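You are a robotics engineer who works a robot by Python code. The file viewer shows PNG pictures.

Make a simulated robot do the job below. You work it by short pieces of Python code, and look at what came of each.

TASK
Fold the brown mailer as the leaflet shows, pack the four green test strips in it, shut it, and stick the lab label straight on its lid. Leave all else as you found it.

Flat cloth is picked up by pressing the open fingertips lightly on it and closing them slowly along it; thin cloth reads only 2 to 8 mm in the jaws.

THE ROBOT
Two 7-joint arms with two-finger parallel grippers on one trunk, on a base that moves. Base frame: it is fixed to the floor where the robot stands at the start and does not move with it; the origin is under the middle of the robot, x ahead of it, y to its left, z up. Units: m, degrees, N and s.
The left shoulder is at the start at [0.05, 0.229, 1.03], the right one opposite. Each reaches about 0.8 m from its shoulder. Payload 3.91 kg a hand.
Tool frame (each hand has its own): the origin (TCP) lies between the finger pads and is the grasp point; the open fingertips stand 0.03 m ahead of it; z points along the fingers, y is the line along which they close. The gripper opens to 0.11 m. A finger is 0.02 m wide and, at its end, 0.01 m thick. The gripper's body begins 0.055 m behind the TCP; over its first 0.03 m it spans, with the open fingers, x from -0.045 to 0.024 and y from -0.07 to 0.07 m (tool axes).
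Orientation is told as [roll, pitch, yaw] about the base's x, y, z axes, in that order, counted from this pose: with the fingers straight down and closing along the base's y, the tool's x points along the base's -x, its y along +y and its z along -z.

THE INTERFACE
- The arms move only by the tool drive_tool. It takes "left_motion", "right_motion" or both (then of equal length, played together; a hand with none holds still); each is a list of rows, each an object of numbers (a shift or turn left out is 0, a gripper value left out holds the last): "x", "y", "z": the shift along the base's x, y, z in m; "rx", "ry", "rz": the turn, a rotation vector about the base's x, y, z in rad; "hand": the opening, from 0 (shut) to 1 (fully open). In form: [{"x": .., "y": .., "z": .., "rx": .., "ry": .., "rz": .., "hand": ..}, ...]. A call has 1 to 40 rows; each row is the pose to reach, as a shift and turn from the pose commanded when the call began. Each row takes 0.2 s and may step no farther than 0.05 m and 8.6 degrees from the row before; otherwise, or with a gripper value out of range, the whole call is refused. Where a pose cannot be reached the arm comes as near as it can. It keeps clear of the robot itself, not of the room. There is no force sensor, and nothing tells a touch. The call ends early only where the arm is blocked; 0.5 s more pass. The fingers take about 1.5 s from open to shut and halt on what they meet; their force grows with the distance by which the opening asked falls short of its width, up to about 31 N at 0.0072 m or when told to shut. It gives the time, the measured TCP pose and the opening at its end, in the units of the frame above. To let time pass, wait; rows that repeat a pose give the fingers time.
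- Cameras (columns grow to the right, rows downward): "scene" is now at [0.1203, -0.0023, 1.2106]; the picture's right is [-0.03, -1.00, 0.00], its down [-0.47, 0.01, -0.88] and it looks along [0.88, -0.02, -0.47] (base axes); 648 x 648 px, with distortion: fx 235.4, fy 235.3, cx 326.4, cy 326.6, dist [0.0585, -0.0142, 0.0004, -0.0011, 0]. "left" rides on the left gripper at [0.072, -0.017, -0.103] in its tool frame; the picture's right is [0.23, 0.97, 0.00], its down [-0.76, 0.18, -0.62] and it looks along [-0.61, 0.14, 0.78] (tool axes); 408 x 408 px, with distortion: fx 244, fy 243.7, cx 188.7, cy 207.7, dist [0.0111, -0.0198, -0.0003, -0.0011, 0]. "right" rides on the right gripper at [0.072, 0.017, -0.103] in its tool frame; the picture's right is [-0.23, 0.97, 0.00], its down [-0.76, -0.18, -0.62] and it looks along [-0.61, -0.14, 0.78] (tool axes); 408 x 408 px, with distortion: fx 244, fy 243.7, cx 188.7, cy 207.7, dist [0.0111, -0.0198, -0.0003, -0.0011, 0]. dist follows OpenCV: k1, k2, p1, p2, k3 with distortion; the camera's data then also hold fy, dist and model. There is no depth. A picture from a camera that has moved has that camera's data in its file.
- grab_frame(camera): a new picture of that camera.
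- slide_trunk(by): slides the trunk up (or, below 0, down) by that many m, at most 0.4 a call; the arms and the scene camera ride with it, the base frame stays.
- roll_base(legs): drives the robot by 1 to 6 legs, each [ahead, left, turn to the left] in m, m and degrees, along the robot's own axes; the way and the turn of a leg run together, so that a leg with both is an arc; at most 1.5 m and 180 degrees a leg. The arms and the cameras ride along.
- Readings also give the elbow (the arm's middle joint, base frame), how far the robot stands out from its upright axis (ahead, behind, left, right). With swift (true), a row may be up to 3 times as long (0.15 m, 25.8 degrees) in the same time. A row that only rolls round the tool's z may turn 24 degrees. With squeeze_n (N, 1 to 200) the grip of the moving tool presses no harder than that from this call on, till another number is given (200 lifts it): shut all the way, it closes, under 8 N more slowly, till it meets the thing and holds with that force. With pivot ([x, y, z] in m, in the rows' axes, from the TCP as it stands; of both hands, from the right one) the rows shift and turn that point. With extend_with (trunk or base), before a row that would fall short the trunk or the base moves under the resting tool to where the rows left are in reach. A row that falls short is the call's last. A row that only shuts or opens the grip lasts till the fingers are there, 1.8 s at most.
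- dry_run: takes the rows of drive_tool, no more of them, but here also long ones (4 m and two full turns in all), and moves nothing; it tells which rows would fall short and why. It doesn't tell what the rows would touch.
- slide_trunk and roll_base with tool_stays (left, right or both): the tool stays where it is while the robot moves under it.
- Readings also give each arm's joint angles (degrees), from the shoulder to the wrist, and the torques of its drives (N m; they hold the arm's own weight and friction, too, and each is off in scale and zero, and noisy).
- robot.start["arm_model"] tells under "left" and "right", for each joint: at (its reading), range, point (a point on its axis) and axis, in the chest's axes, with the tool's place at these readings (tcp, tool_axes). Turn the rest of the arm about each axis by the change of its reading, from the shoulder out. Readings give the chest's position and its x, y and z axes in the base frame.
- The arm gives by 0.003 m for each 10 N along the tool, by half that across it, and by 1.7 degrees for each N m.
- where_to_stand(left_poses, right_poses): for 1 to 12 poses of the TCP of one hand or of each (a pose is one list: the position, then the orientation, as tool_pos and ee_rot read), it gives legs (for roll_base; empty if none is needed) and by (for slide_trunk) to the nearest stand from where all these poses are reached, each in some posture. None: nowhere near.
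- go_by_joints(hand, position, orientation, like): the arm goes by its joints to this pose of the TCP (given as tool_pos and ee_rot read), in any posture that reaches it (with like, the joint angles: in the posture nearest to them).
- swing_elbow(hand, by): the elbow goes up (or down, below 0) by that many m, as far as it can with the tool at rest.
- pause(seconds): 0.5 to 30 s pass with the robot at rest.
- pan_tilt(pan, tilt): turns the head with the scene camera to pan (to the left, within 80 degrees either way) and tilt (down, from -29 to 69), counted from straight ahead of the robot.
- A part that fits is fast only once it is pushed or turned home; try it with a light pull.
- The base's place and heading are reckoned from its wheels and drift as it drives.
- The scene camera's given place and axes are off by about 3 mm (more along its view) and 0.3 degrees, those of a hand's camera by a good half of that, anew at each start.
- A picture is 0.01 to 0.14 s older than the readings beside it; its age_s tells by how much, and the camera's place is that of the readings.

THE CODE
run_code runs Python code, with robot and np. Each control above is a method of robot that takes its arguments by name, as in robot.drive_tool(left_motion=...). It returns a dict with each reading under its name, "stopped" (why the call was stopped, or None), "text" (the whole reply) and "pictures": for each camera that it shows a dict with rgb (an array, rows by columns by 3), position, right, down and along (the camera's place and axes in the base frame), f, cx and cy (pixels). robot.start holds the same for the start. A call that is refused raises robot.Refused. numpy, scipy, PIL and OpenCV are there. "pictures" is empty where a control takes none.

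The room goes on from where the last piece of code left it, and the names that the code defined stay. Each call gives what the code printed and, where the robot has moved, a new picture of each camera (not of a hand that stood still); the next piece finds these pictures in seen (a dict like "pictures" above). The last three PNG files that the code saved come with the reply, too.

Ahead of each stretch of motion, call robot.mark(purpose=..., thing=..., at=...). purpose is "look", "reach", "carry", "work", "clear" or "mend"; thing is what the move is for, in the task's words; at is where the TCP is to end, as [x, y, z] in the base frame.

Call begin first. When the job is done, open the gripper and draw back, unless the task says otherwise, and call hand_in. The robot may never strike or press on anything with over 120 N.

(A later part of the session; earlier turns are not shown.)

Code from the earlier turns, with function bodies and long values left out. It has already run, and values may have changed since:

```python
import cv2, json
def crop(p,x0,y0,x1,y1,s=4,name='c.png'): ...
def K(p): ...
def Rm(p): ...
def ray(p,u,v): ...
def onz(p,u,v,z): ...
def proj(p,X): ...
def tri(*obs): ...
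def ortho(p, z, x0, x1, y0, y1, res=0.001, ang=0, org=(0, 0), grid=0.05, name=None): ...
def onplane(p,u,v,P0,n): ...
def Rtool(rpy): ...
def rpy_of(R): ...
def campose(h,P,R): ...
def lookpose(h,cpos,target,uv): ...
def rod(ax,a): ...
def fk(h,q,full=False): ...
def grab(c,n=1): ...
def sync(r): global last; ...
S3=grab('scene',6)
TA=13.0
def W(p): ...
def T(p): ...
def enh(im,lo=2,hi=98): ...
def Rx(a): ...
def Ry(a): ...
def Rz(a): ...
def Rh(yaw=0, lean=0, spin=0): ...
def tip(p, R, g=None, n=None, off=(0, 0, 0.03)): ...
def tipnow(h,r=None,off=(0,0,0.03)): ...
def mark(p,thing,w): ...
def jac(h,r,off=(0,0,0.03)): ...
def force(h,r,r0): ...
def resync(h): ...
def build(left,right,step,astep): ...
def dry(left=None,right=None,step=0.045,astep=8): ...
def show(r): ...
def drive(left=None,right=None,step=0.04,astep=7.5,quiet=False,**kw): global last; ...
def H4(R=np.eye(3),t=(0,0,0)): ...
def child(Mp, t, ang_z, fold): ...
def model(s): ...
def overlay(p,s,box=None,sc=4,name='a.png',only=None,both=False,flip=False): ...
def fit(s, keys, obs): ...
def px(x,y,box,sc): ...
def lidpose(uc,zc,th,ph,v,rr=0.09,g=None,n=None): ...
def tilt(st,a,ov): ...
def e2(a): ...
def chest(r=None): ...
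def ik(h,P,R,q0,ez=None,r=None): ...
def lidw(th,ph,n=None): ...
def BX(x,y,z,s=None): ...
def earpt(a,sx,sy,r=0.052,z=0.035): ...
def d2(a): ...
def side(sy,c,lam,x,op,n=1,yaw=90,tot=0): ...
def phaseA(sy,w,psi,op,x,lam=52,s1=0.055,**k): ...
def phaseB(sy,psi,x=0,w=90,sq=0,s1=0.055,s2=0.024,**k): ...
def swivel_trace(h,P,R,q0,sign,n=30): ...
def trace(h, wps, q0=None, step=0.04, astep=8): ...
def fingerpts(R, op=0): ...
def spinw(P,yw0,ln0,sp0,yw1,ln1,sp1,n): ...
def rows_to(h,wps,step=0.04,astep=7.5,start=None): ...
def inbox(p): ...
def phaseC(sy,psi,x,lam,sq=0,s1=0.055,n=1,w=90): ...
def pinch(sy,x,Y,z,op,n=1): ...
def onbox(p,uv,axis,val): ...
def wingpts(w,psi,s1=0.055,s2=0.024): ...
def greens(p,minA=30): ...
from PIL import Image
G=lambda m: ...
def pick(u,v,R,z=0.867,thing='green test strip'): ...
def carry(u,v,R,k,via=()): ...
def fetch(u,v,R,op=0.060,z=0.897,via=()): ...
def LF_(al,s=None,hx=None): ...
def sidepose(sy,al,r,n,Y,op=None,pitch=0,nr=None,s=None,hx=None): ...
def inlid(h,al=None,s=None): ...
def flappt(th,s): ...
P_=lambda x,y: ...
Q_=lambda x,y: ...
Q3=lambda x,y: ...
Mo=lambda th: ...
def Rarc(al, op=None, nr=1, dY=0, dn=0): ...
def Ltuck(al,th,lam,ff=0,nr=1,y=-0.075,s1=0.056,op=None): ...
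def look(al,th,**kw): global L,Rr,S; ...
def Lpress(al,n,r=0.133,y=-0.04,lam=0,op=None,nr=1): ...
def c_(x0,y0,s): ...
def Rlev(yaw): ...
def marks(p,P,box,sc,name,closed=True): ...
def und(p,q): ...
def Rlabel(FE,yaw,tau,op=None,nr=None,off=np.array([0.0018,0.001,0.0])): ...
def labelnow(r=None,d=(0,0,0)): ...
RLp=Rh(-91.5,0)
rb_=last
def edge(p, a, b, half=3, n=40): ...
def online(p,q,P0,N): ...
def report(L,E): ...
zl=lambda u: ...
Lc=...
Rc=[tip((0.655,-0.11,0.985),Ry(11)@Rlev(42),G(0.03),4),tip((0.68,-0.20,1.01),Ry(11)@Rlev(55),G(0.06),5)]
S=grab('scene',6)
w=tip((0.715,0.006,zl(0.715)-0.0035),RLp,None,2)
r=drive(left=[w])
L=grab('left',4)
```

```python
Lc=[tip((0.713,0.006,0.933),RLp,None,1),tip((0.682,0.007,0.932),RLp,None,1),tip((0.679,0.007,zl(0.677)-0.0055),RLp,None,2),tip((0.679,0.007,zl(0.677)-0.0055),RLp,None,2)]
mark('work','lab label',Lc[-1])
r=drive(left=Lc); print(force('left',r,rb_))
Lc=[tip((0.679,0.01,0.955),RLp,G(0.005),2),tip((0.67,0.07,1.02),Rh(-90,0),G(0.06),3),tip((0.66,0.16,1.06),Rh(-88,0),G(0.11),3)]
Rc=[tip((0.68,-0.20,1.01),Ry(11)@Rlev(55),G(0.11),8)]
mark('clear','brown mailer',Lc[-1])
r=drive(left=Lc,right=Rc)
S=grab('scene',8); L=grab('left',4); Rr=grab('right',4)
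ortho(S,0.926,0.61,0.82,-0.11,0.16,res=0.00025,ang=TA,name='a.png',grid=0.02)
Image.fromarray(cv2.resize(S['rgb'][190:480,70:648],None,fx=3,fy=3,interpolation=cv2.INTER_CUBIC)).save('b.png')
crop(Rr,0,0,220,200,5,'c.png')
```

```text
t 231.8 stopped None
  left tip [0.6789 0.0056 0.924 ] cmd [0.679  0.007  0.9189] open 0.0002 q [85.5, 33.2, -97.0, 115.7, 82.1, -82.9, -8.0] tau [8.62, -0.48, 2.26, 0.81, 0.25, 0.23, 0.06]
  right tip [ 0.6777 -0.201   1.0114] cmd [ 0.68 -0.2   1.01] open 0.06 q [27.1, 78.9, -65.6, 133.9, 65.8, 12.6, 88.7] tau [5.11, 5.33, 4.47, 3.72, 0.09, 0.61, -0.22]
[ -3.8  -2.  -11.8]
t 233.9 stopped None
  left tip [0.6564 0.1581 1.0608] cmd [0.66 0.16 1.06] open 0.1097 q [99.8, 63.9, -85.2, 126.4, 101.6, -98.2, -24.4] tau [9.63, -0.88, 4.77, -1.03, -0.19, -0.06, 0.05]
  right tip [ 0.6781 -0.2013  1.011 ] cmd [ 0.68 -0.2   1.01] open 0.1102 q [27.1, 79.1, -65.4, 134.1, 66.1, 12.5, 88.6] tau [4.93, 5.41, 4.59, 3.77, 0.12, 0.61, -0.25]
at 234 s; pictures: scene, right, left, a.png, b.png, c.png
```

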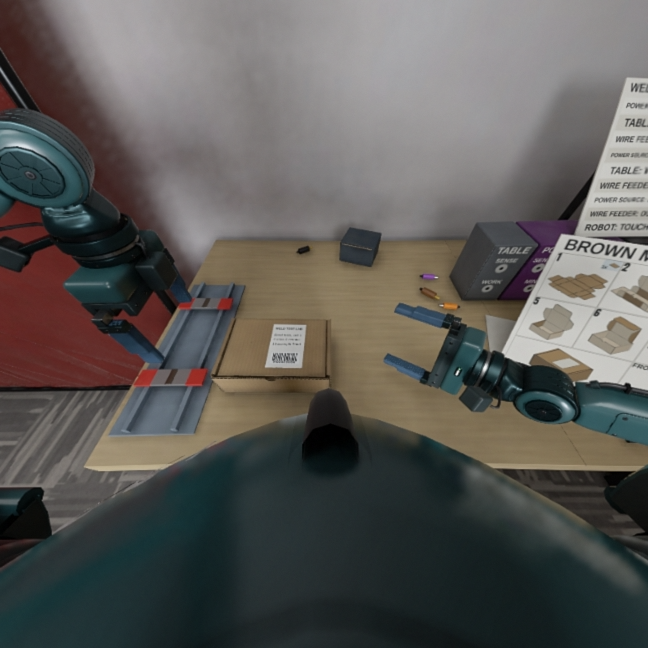

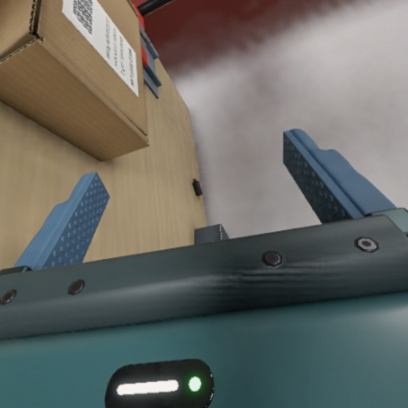

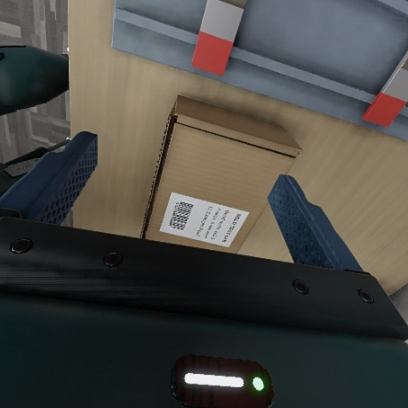

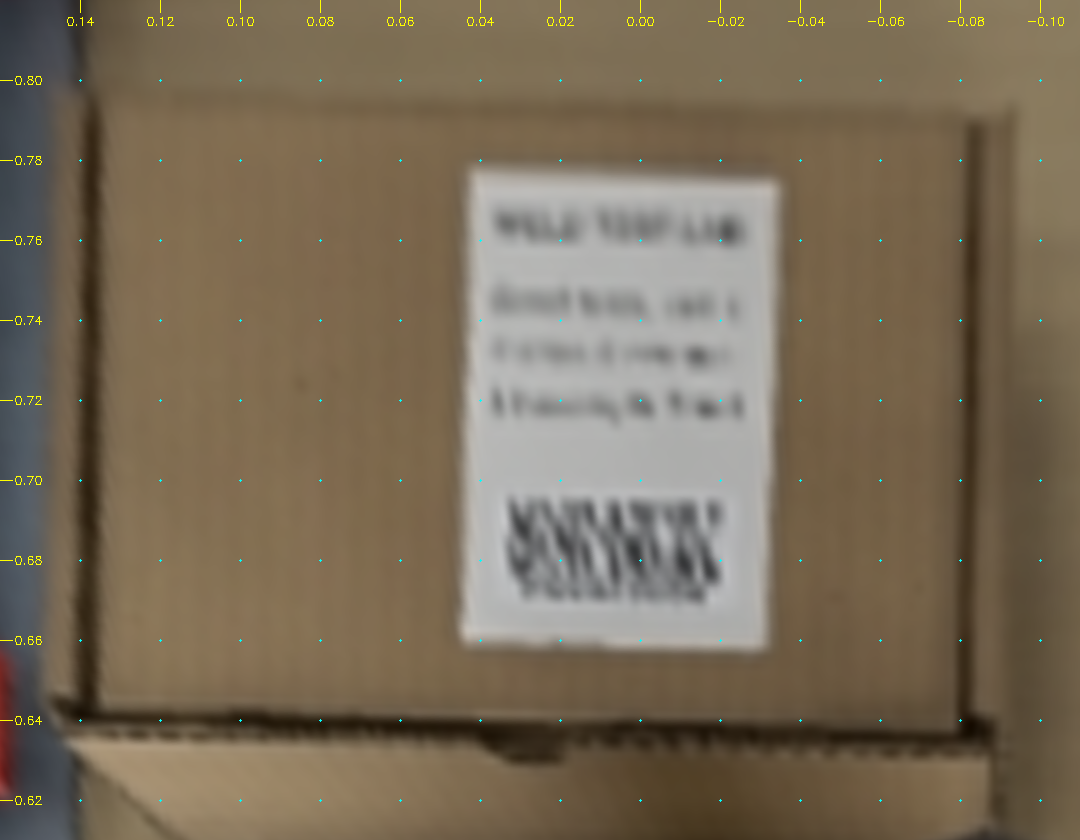

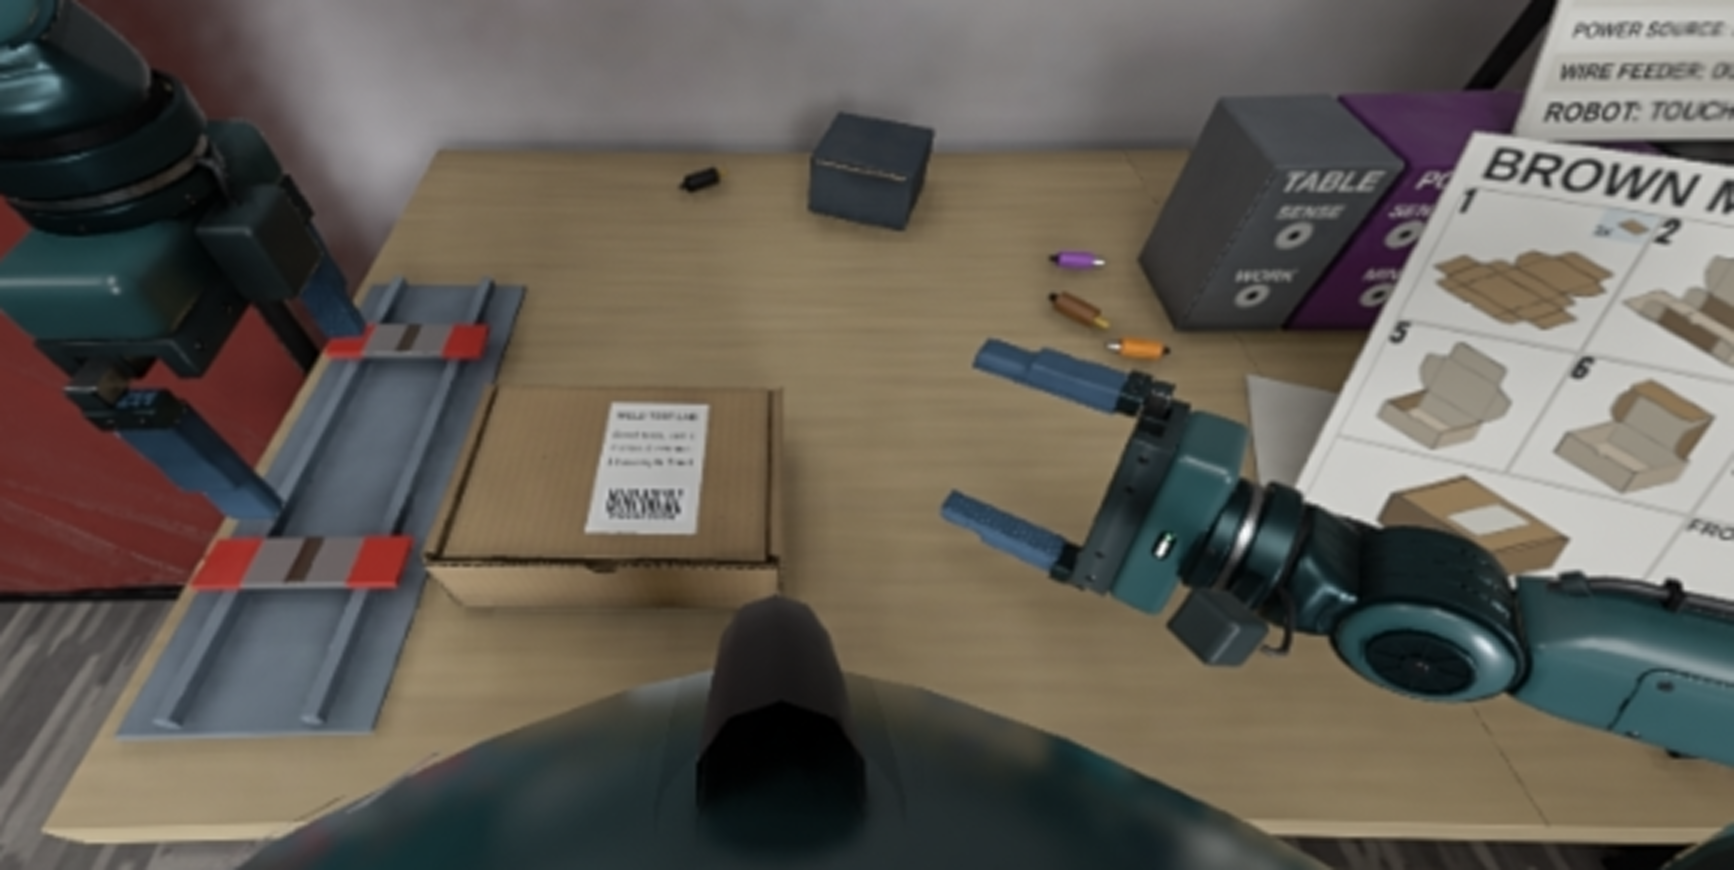

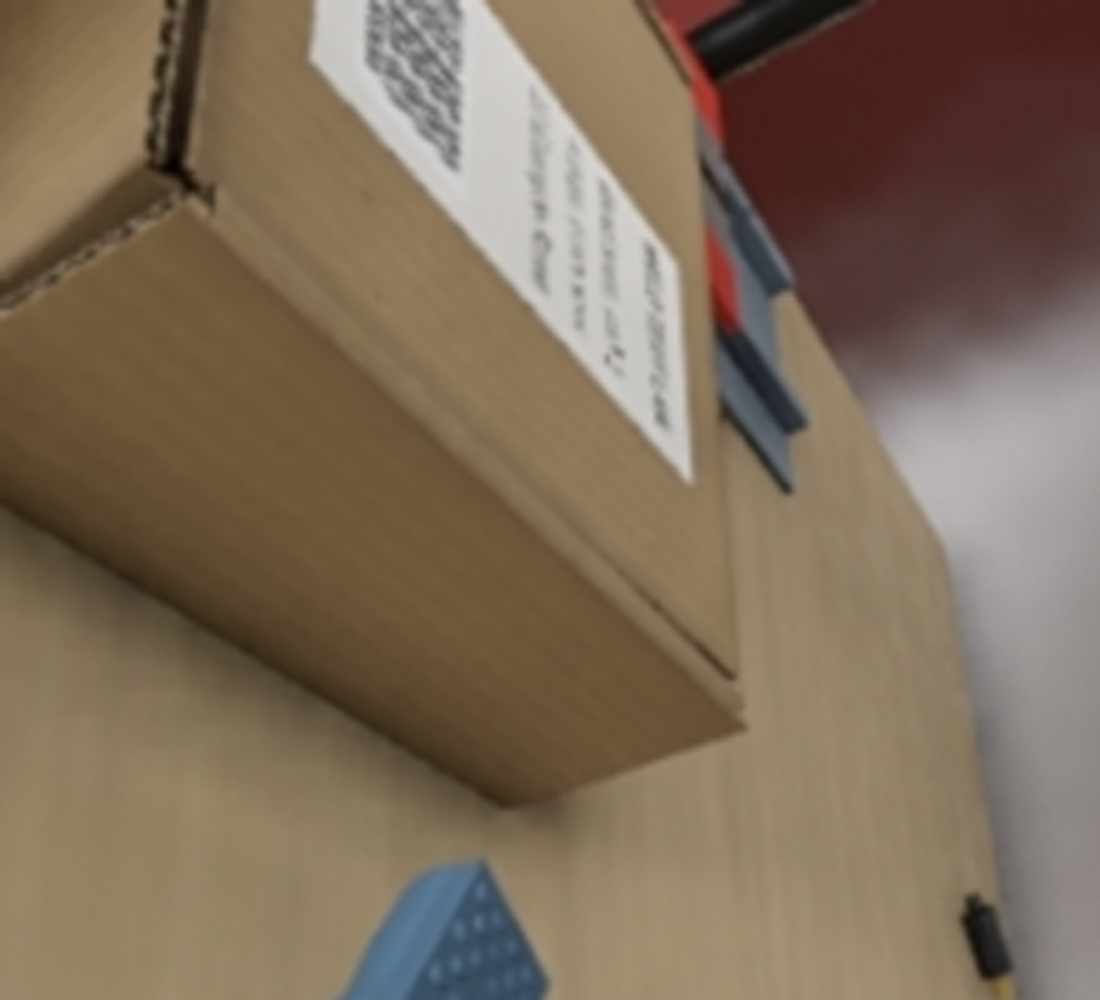

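```python
import time; time.sleep(3)
R2_=grab('right',4); S9_=grab('scene',4)
d=np.abs(R2_['rgb'][:170,:160].astype(float)-Rr['rgb'][:170,:160].astype(float)); print('change at the lid',d.mean(),np.percentile(d,99.5))
ortho(S3,0.86,0.5,1.3,-0.7,0.4,res=0.0012,ang=TA,name='a.png',grid=0.1)
ortho(S9_,0.86,0.5,1.3,-0.7,0.4,res=0.0012,ang=TA,name='b.png',grid=0.1)
```

```text
change at the lid 1.6201593137254902 4.0
at 234 s; pictures: a.png, b.png
```

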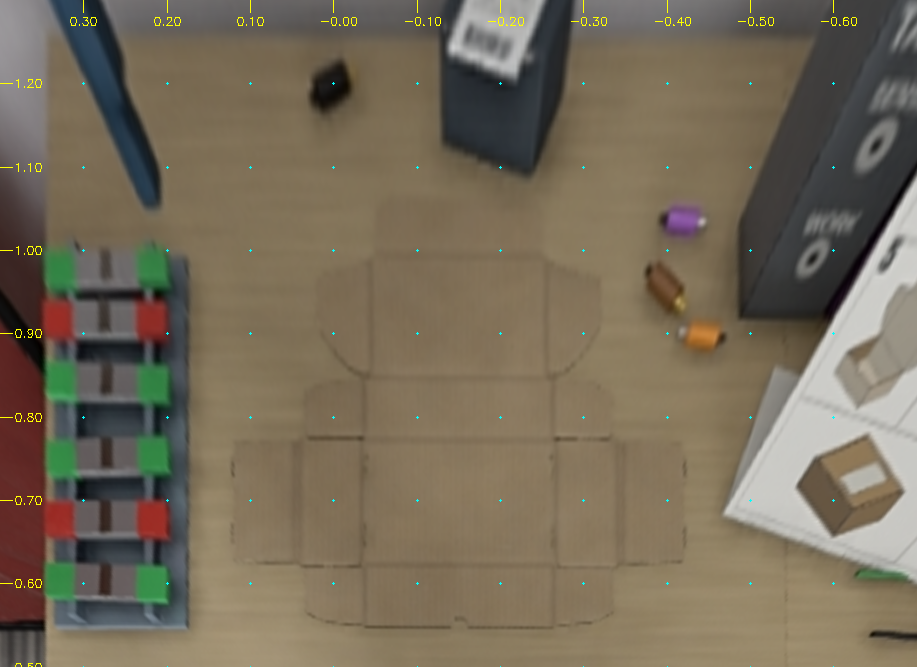

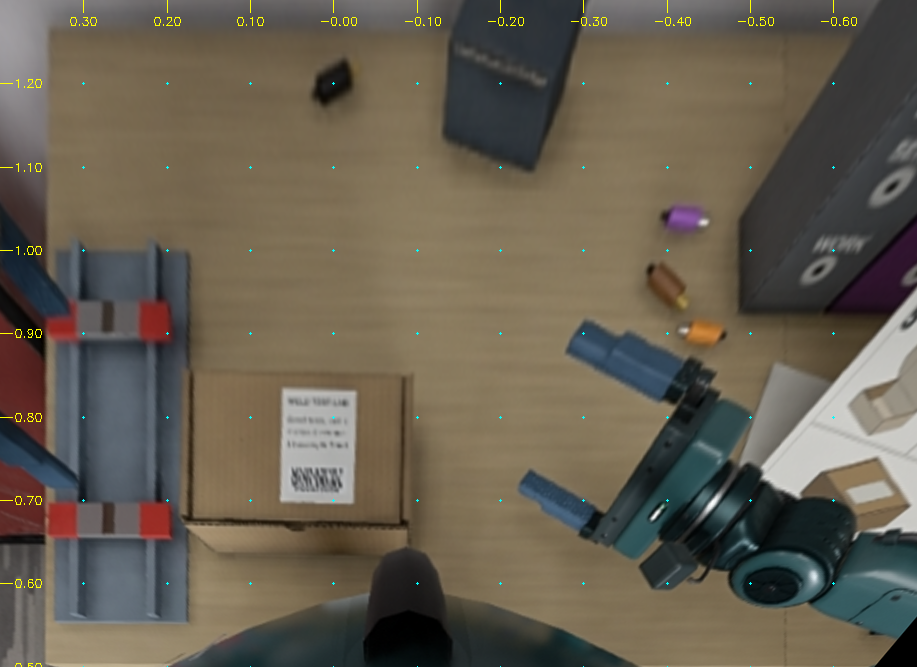

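Request:
hand_in()

```text
Handed in.
```

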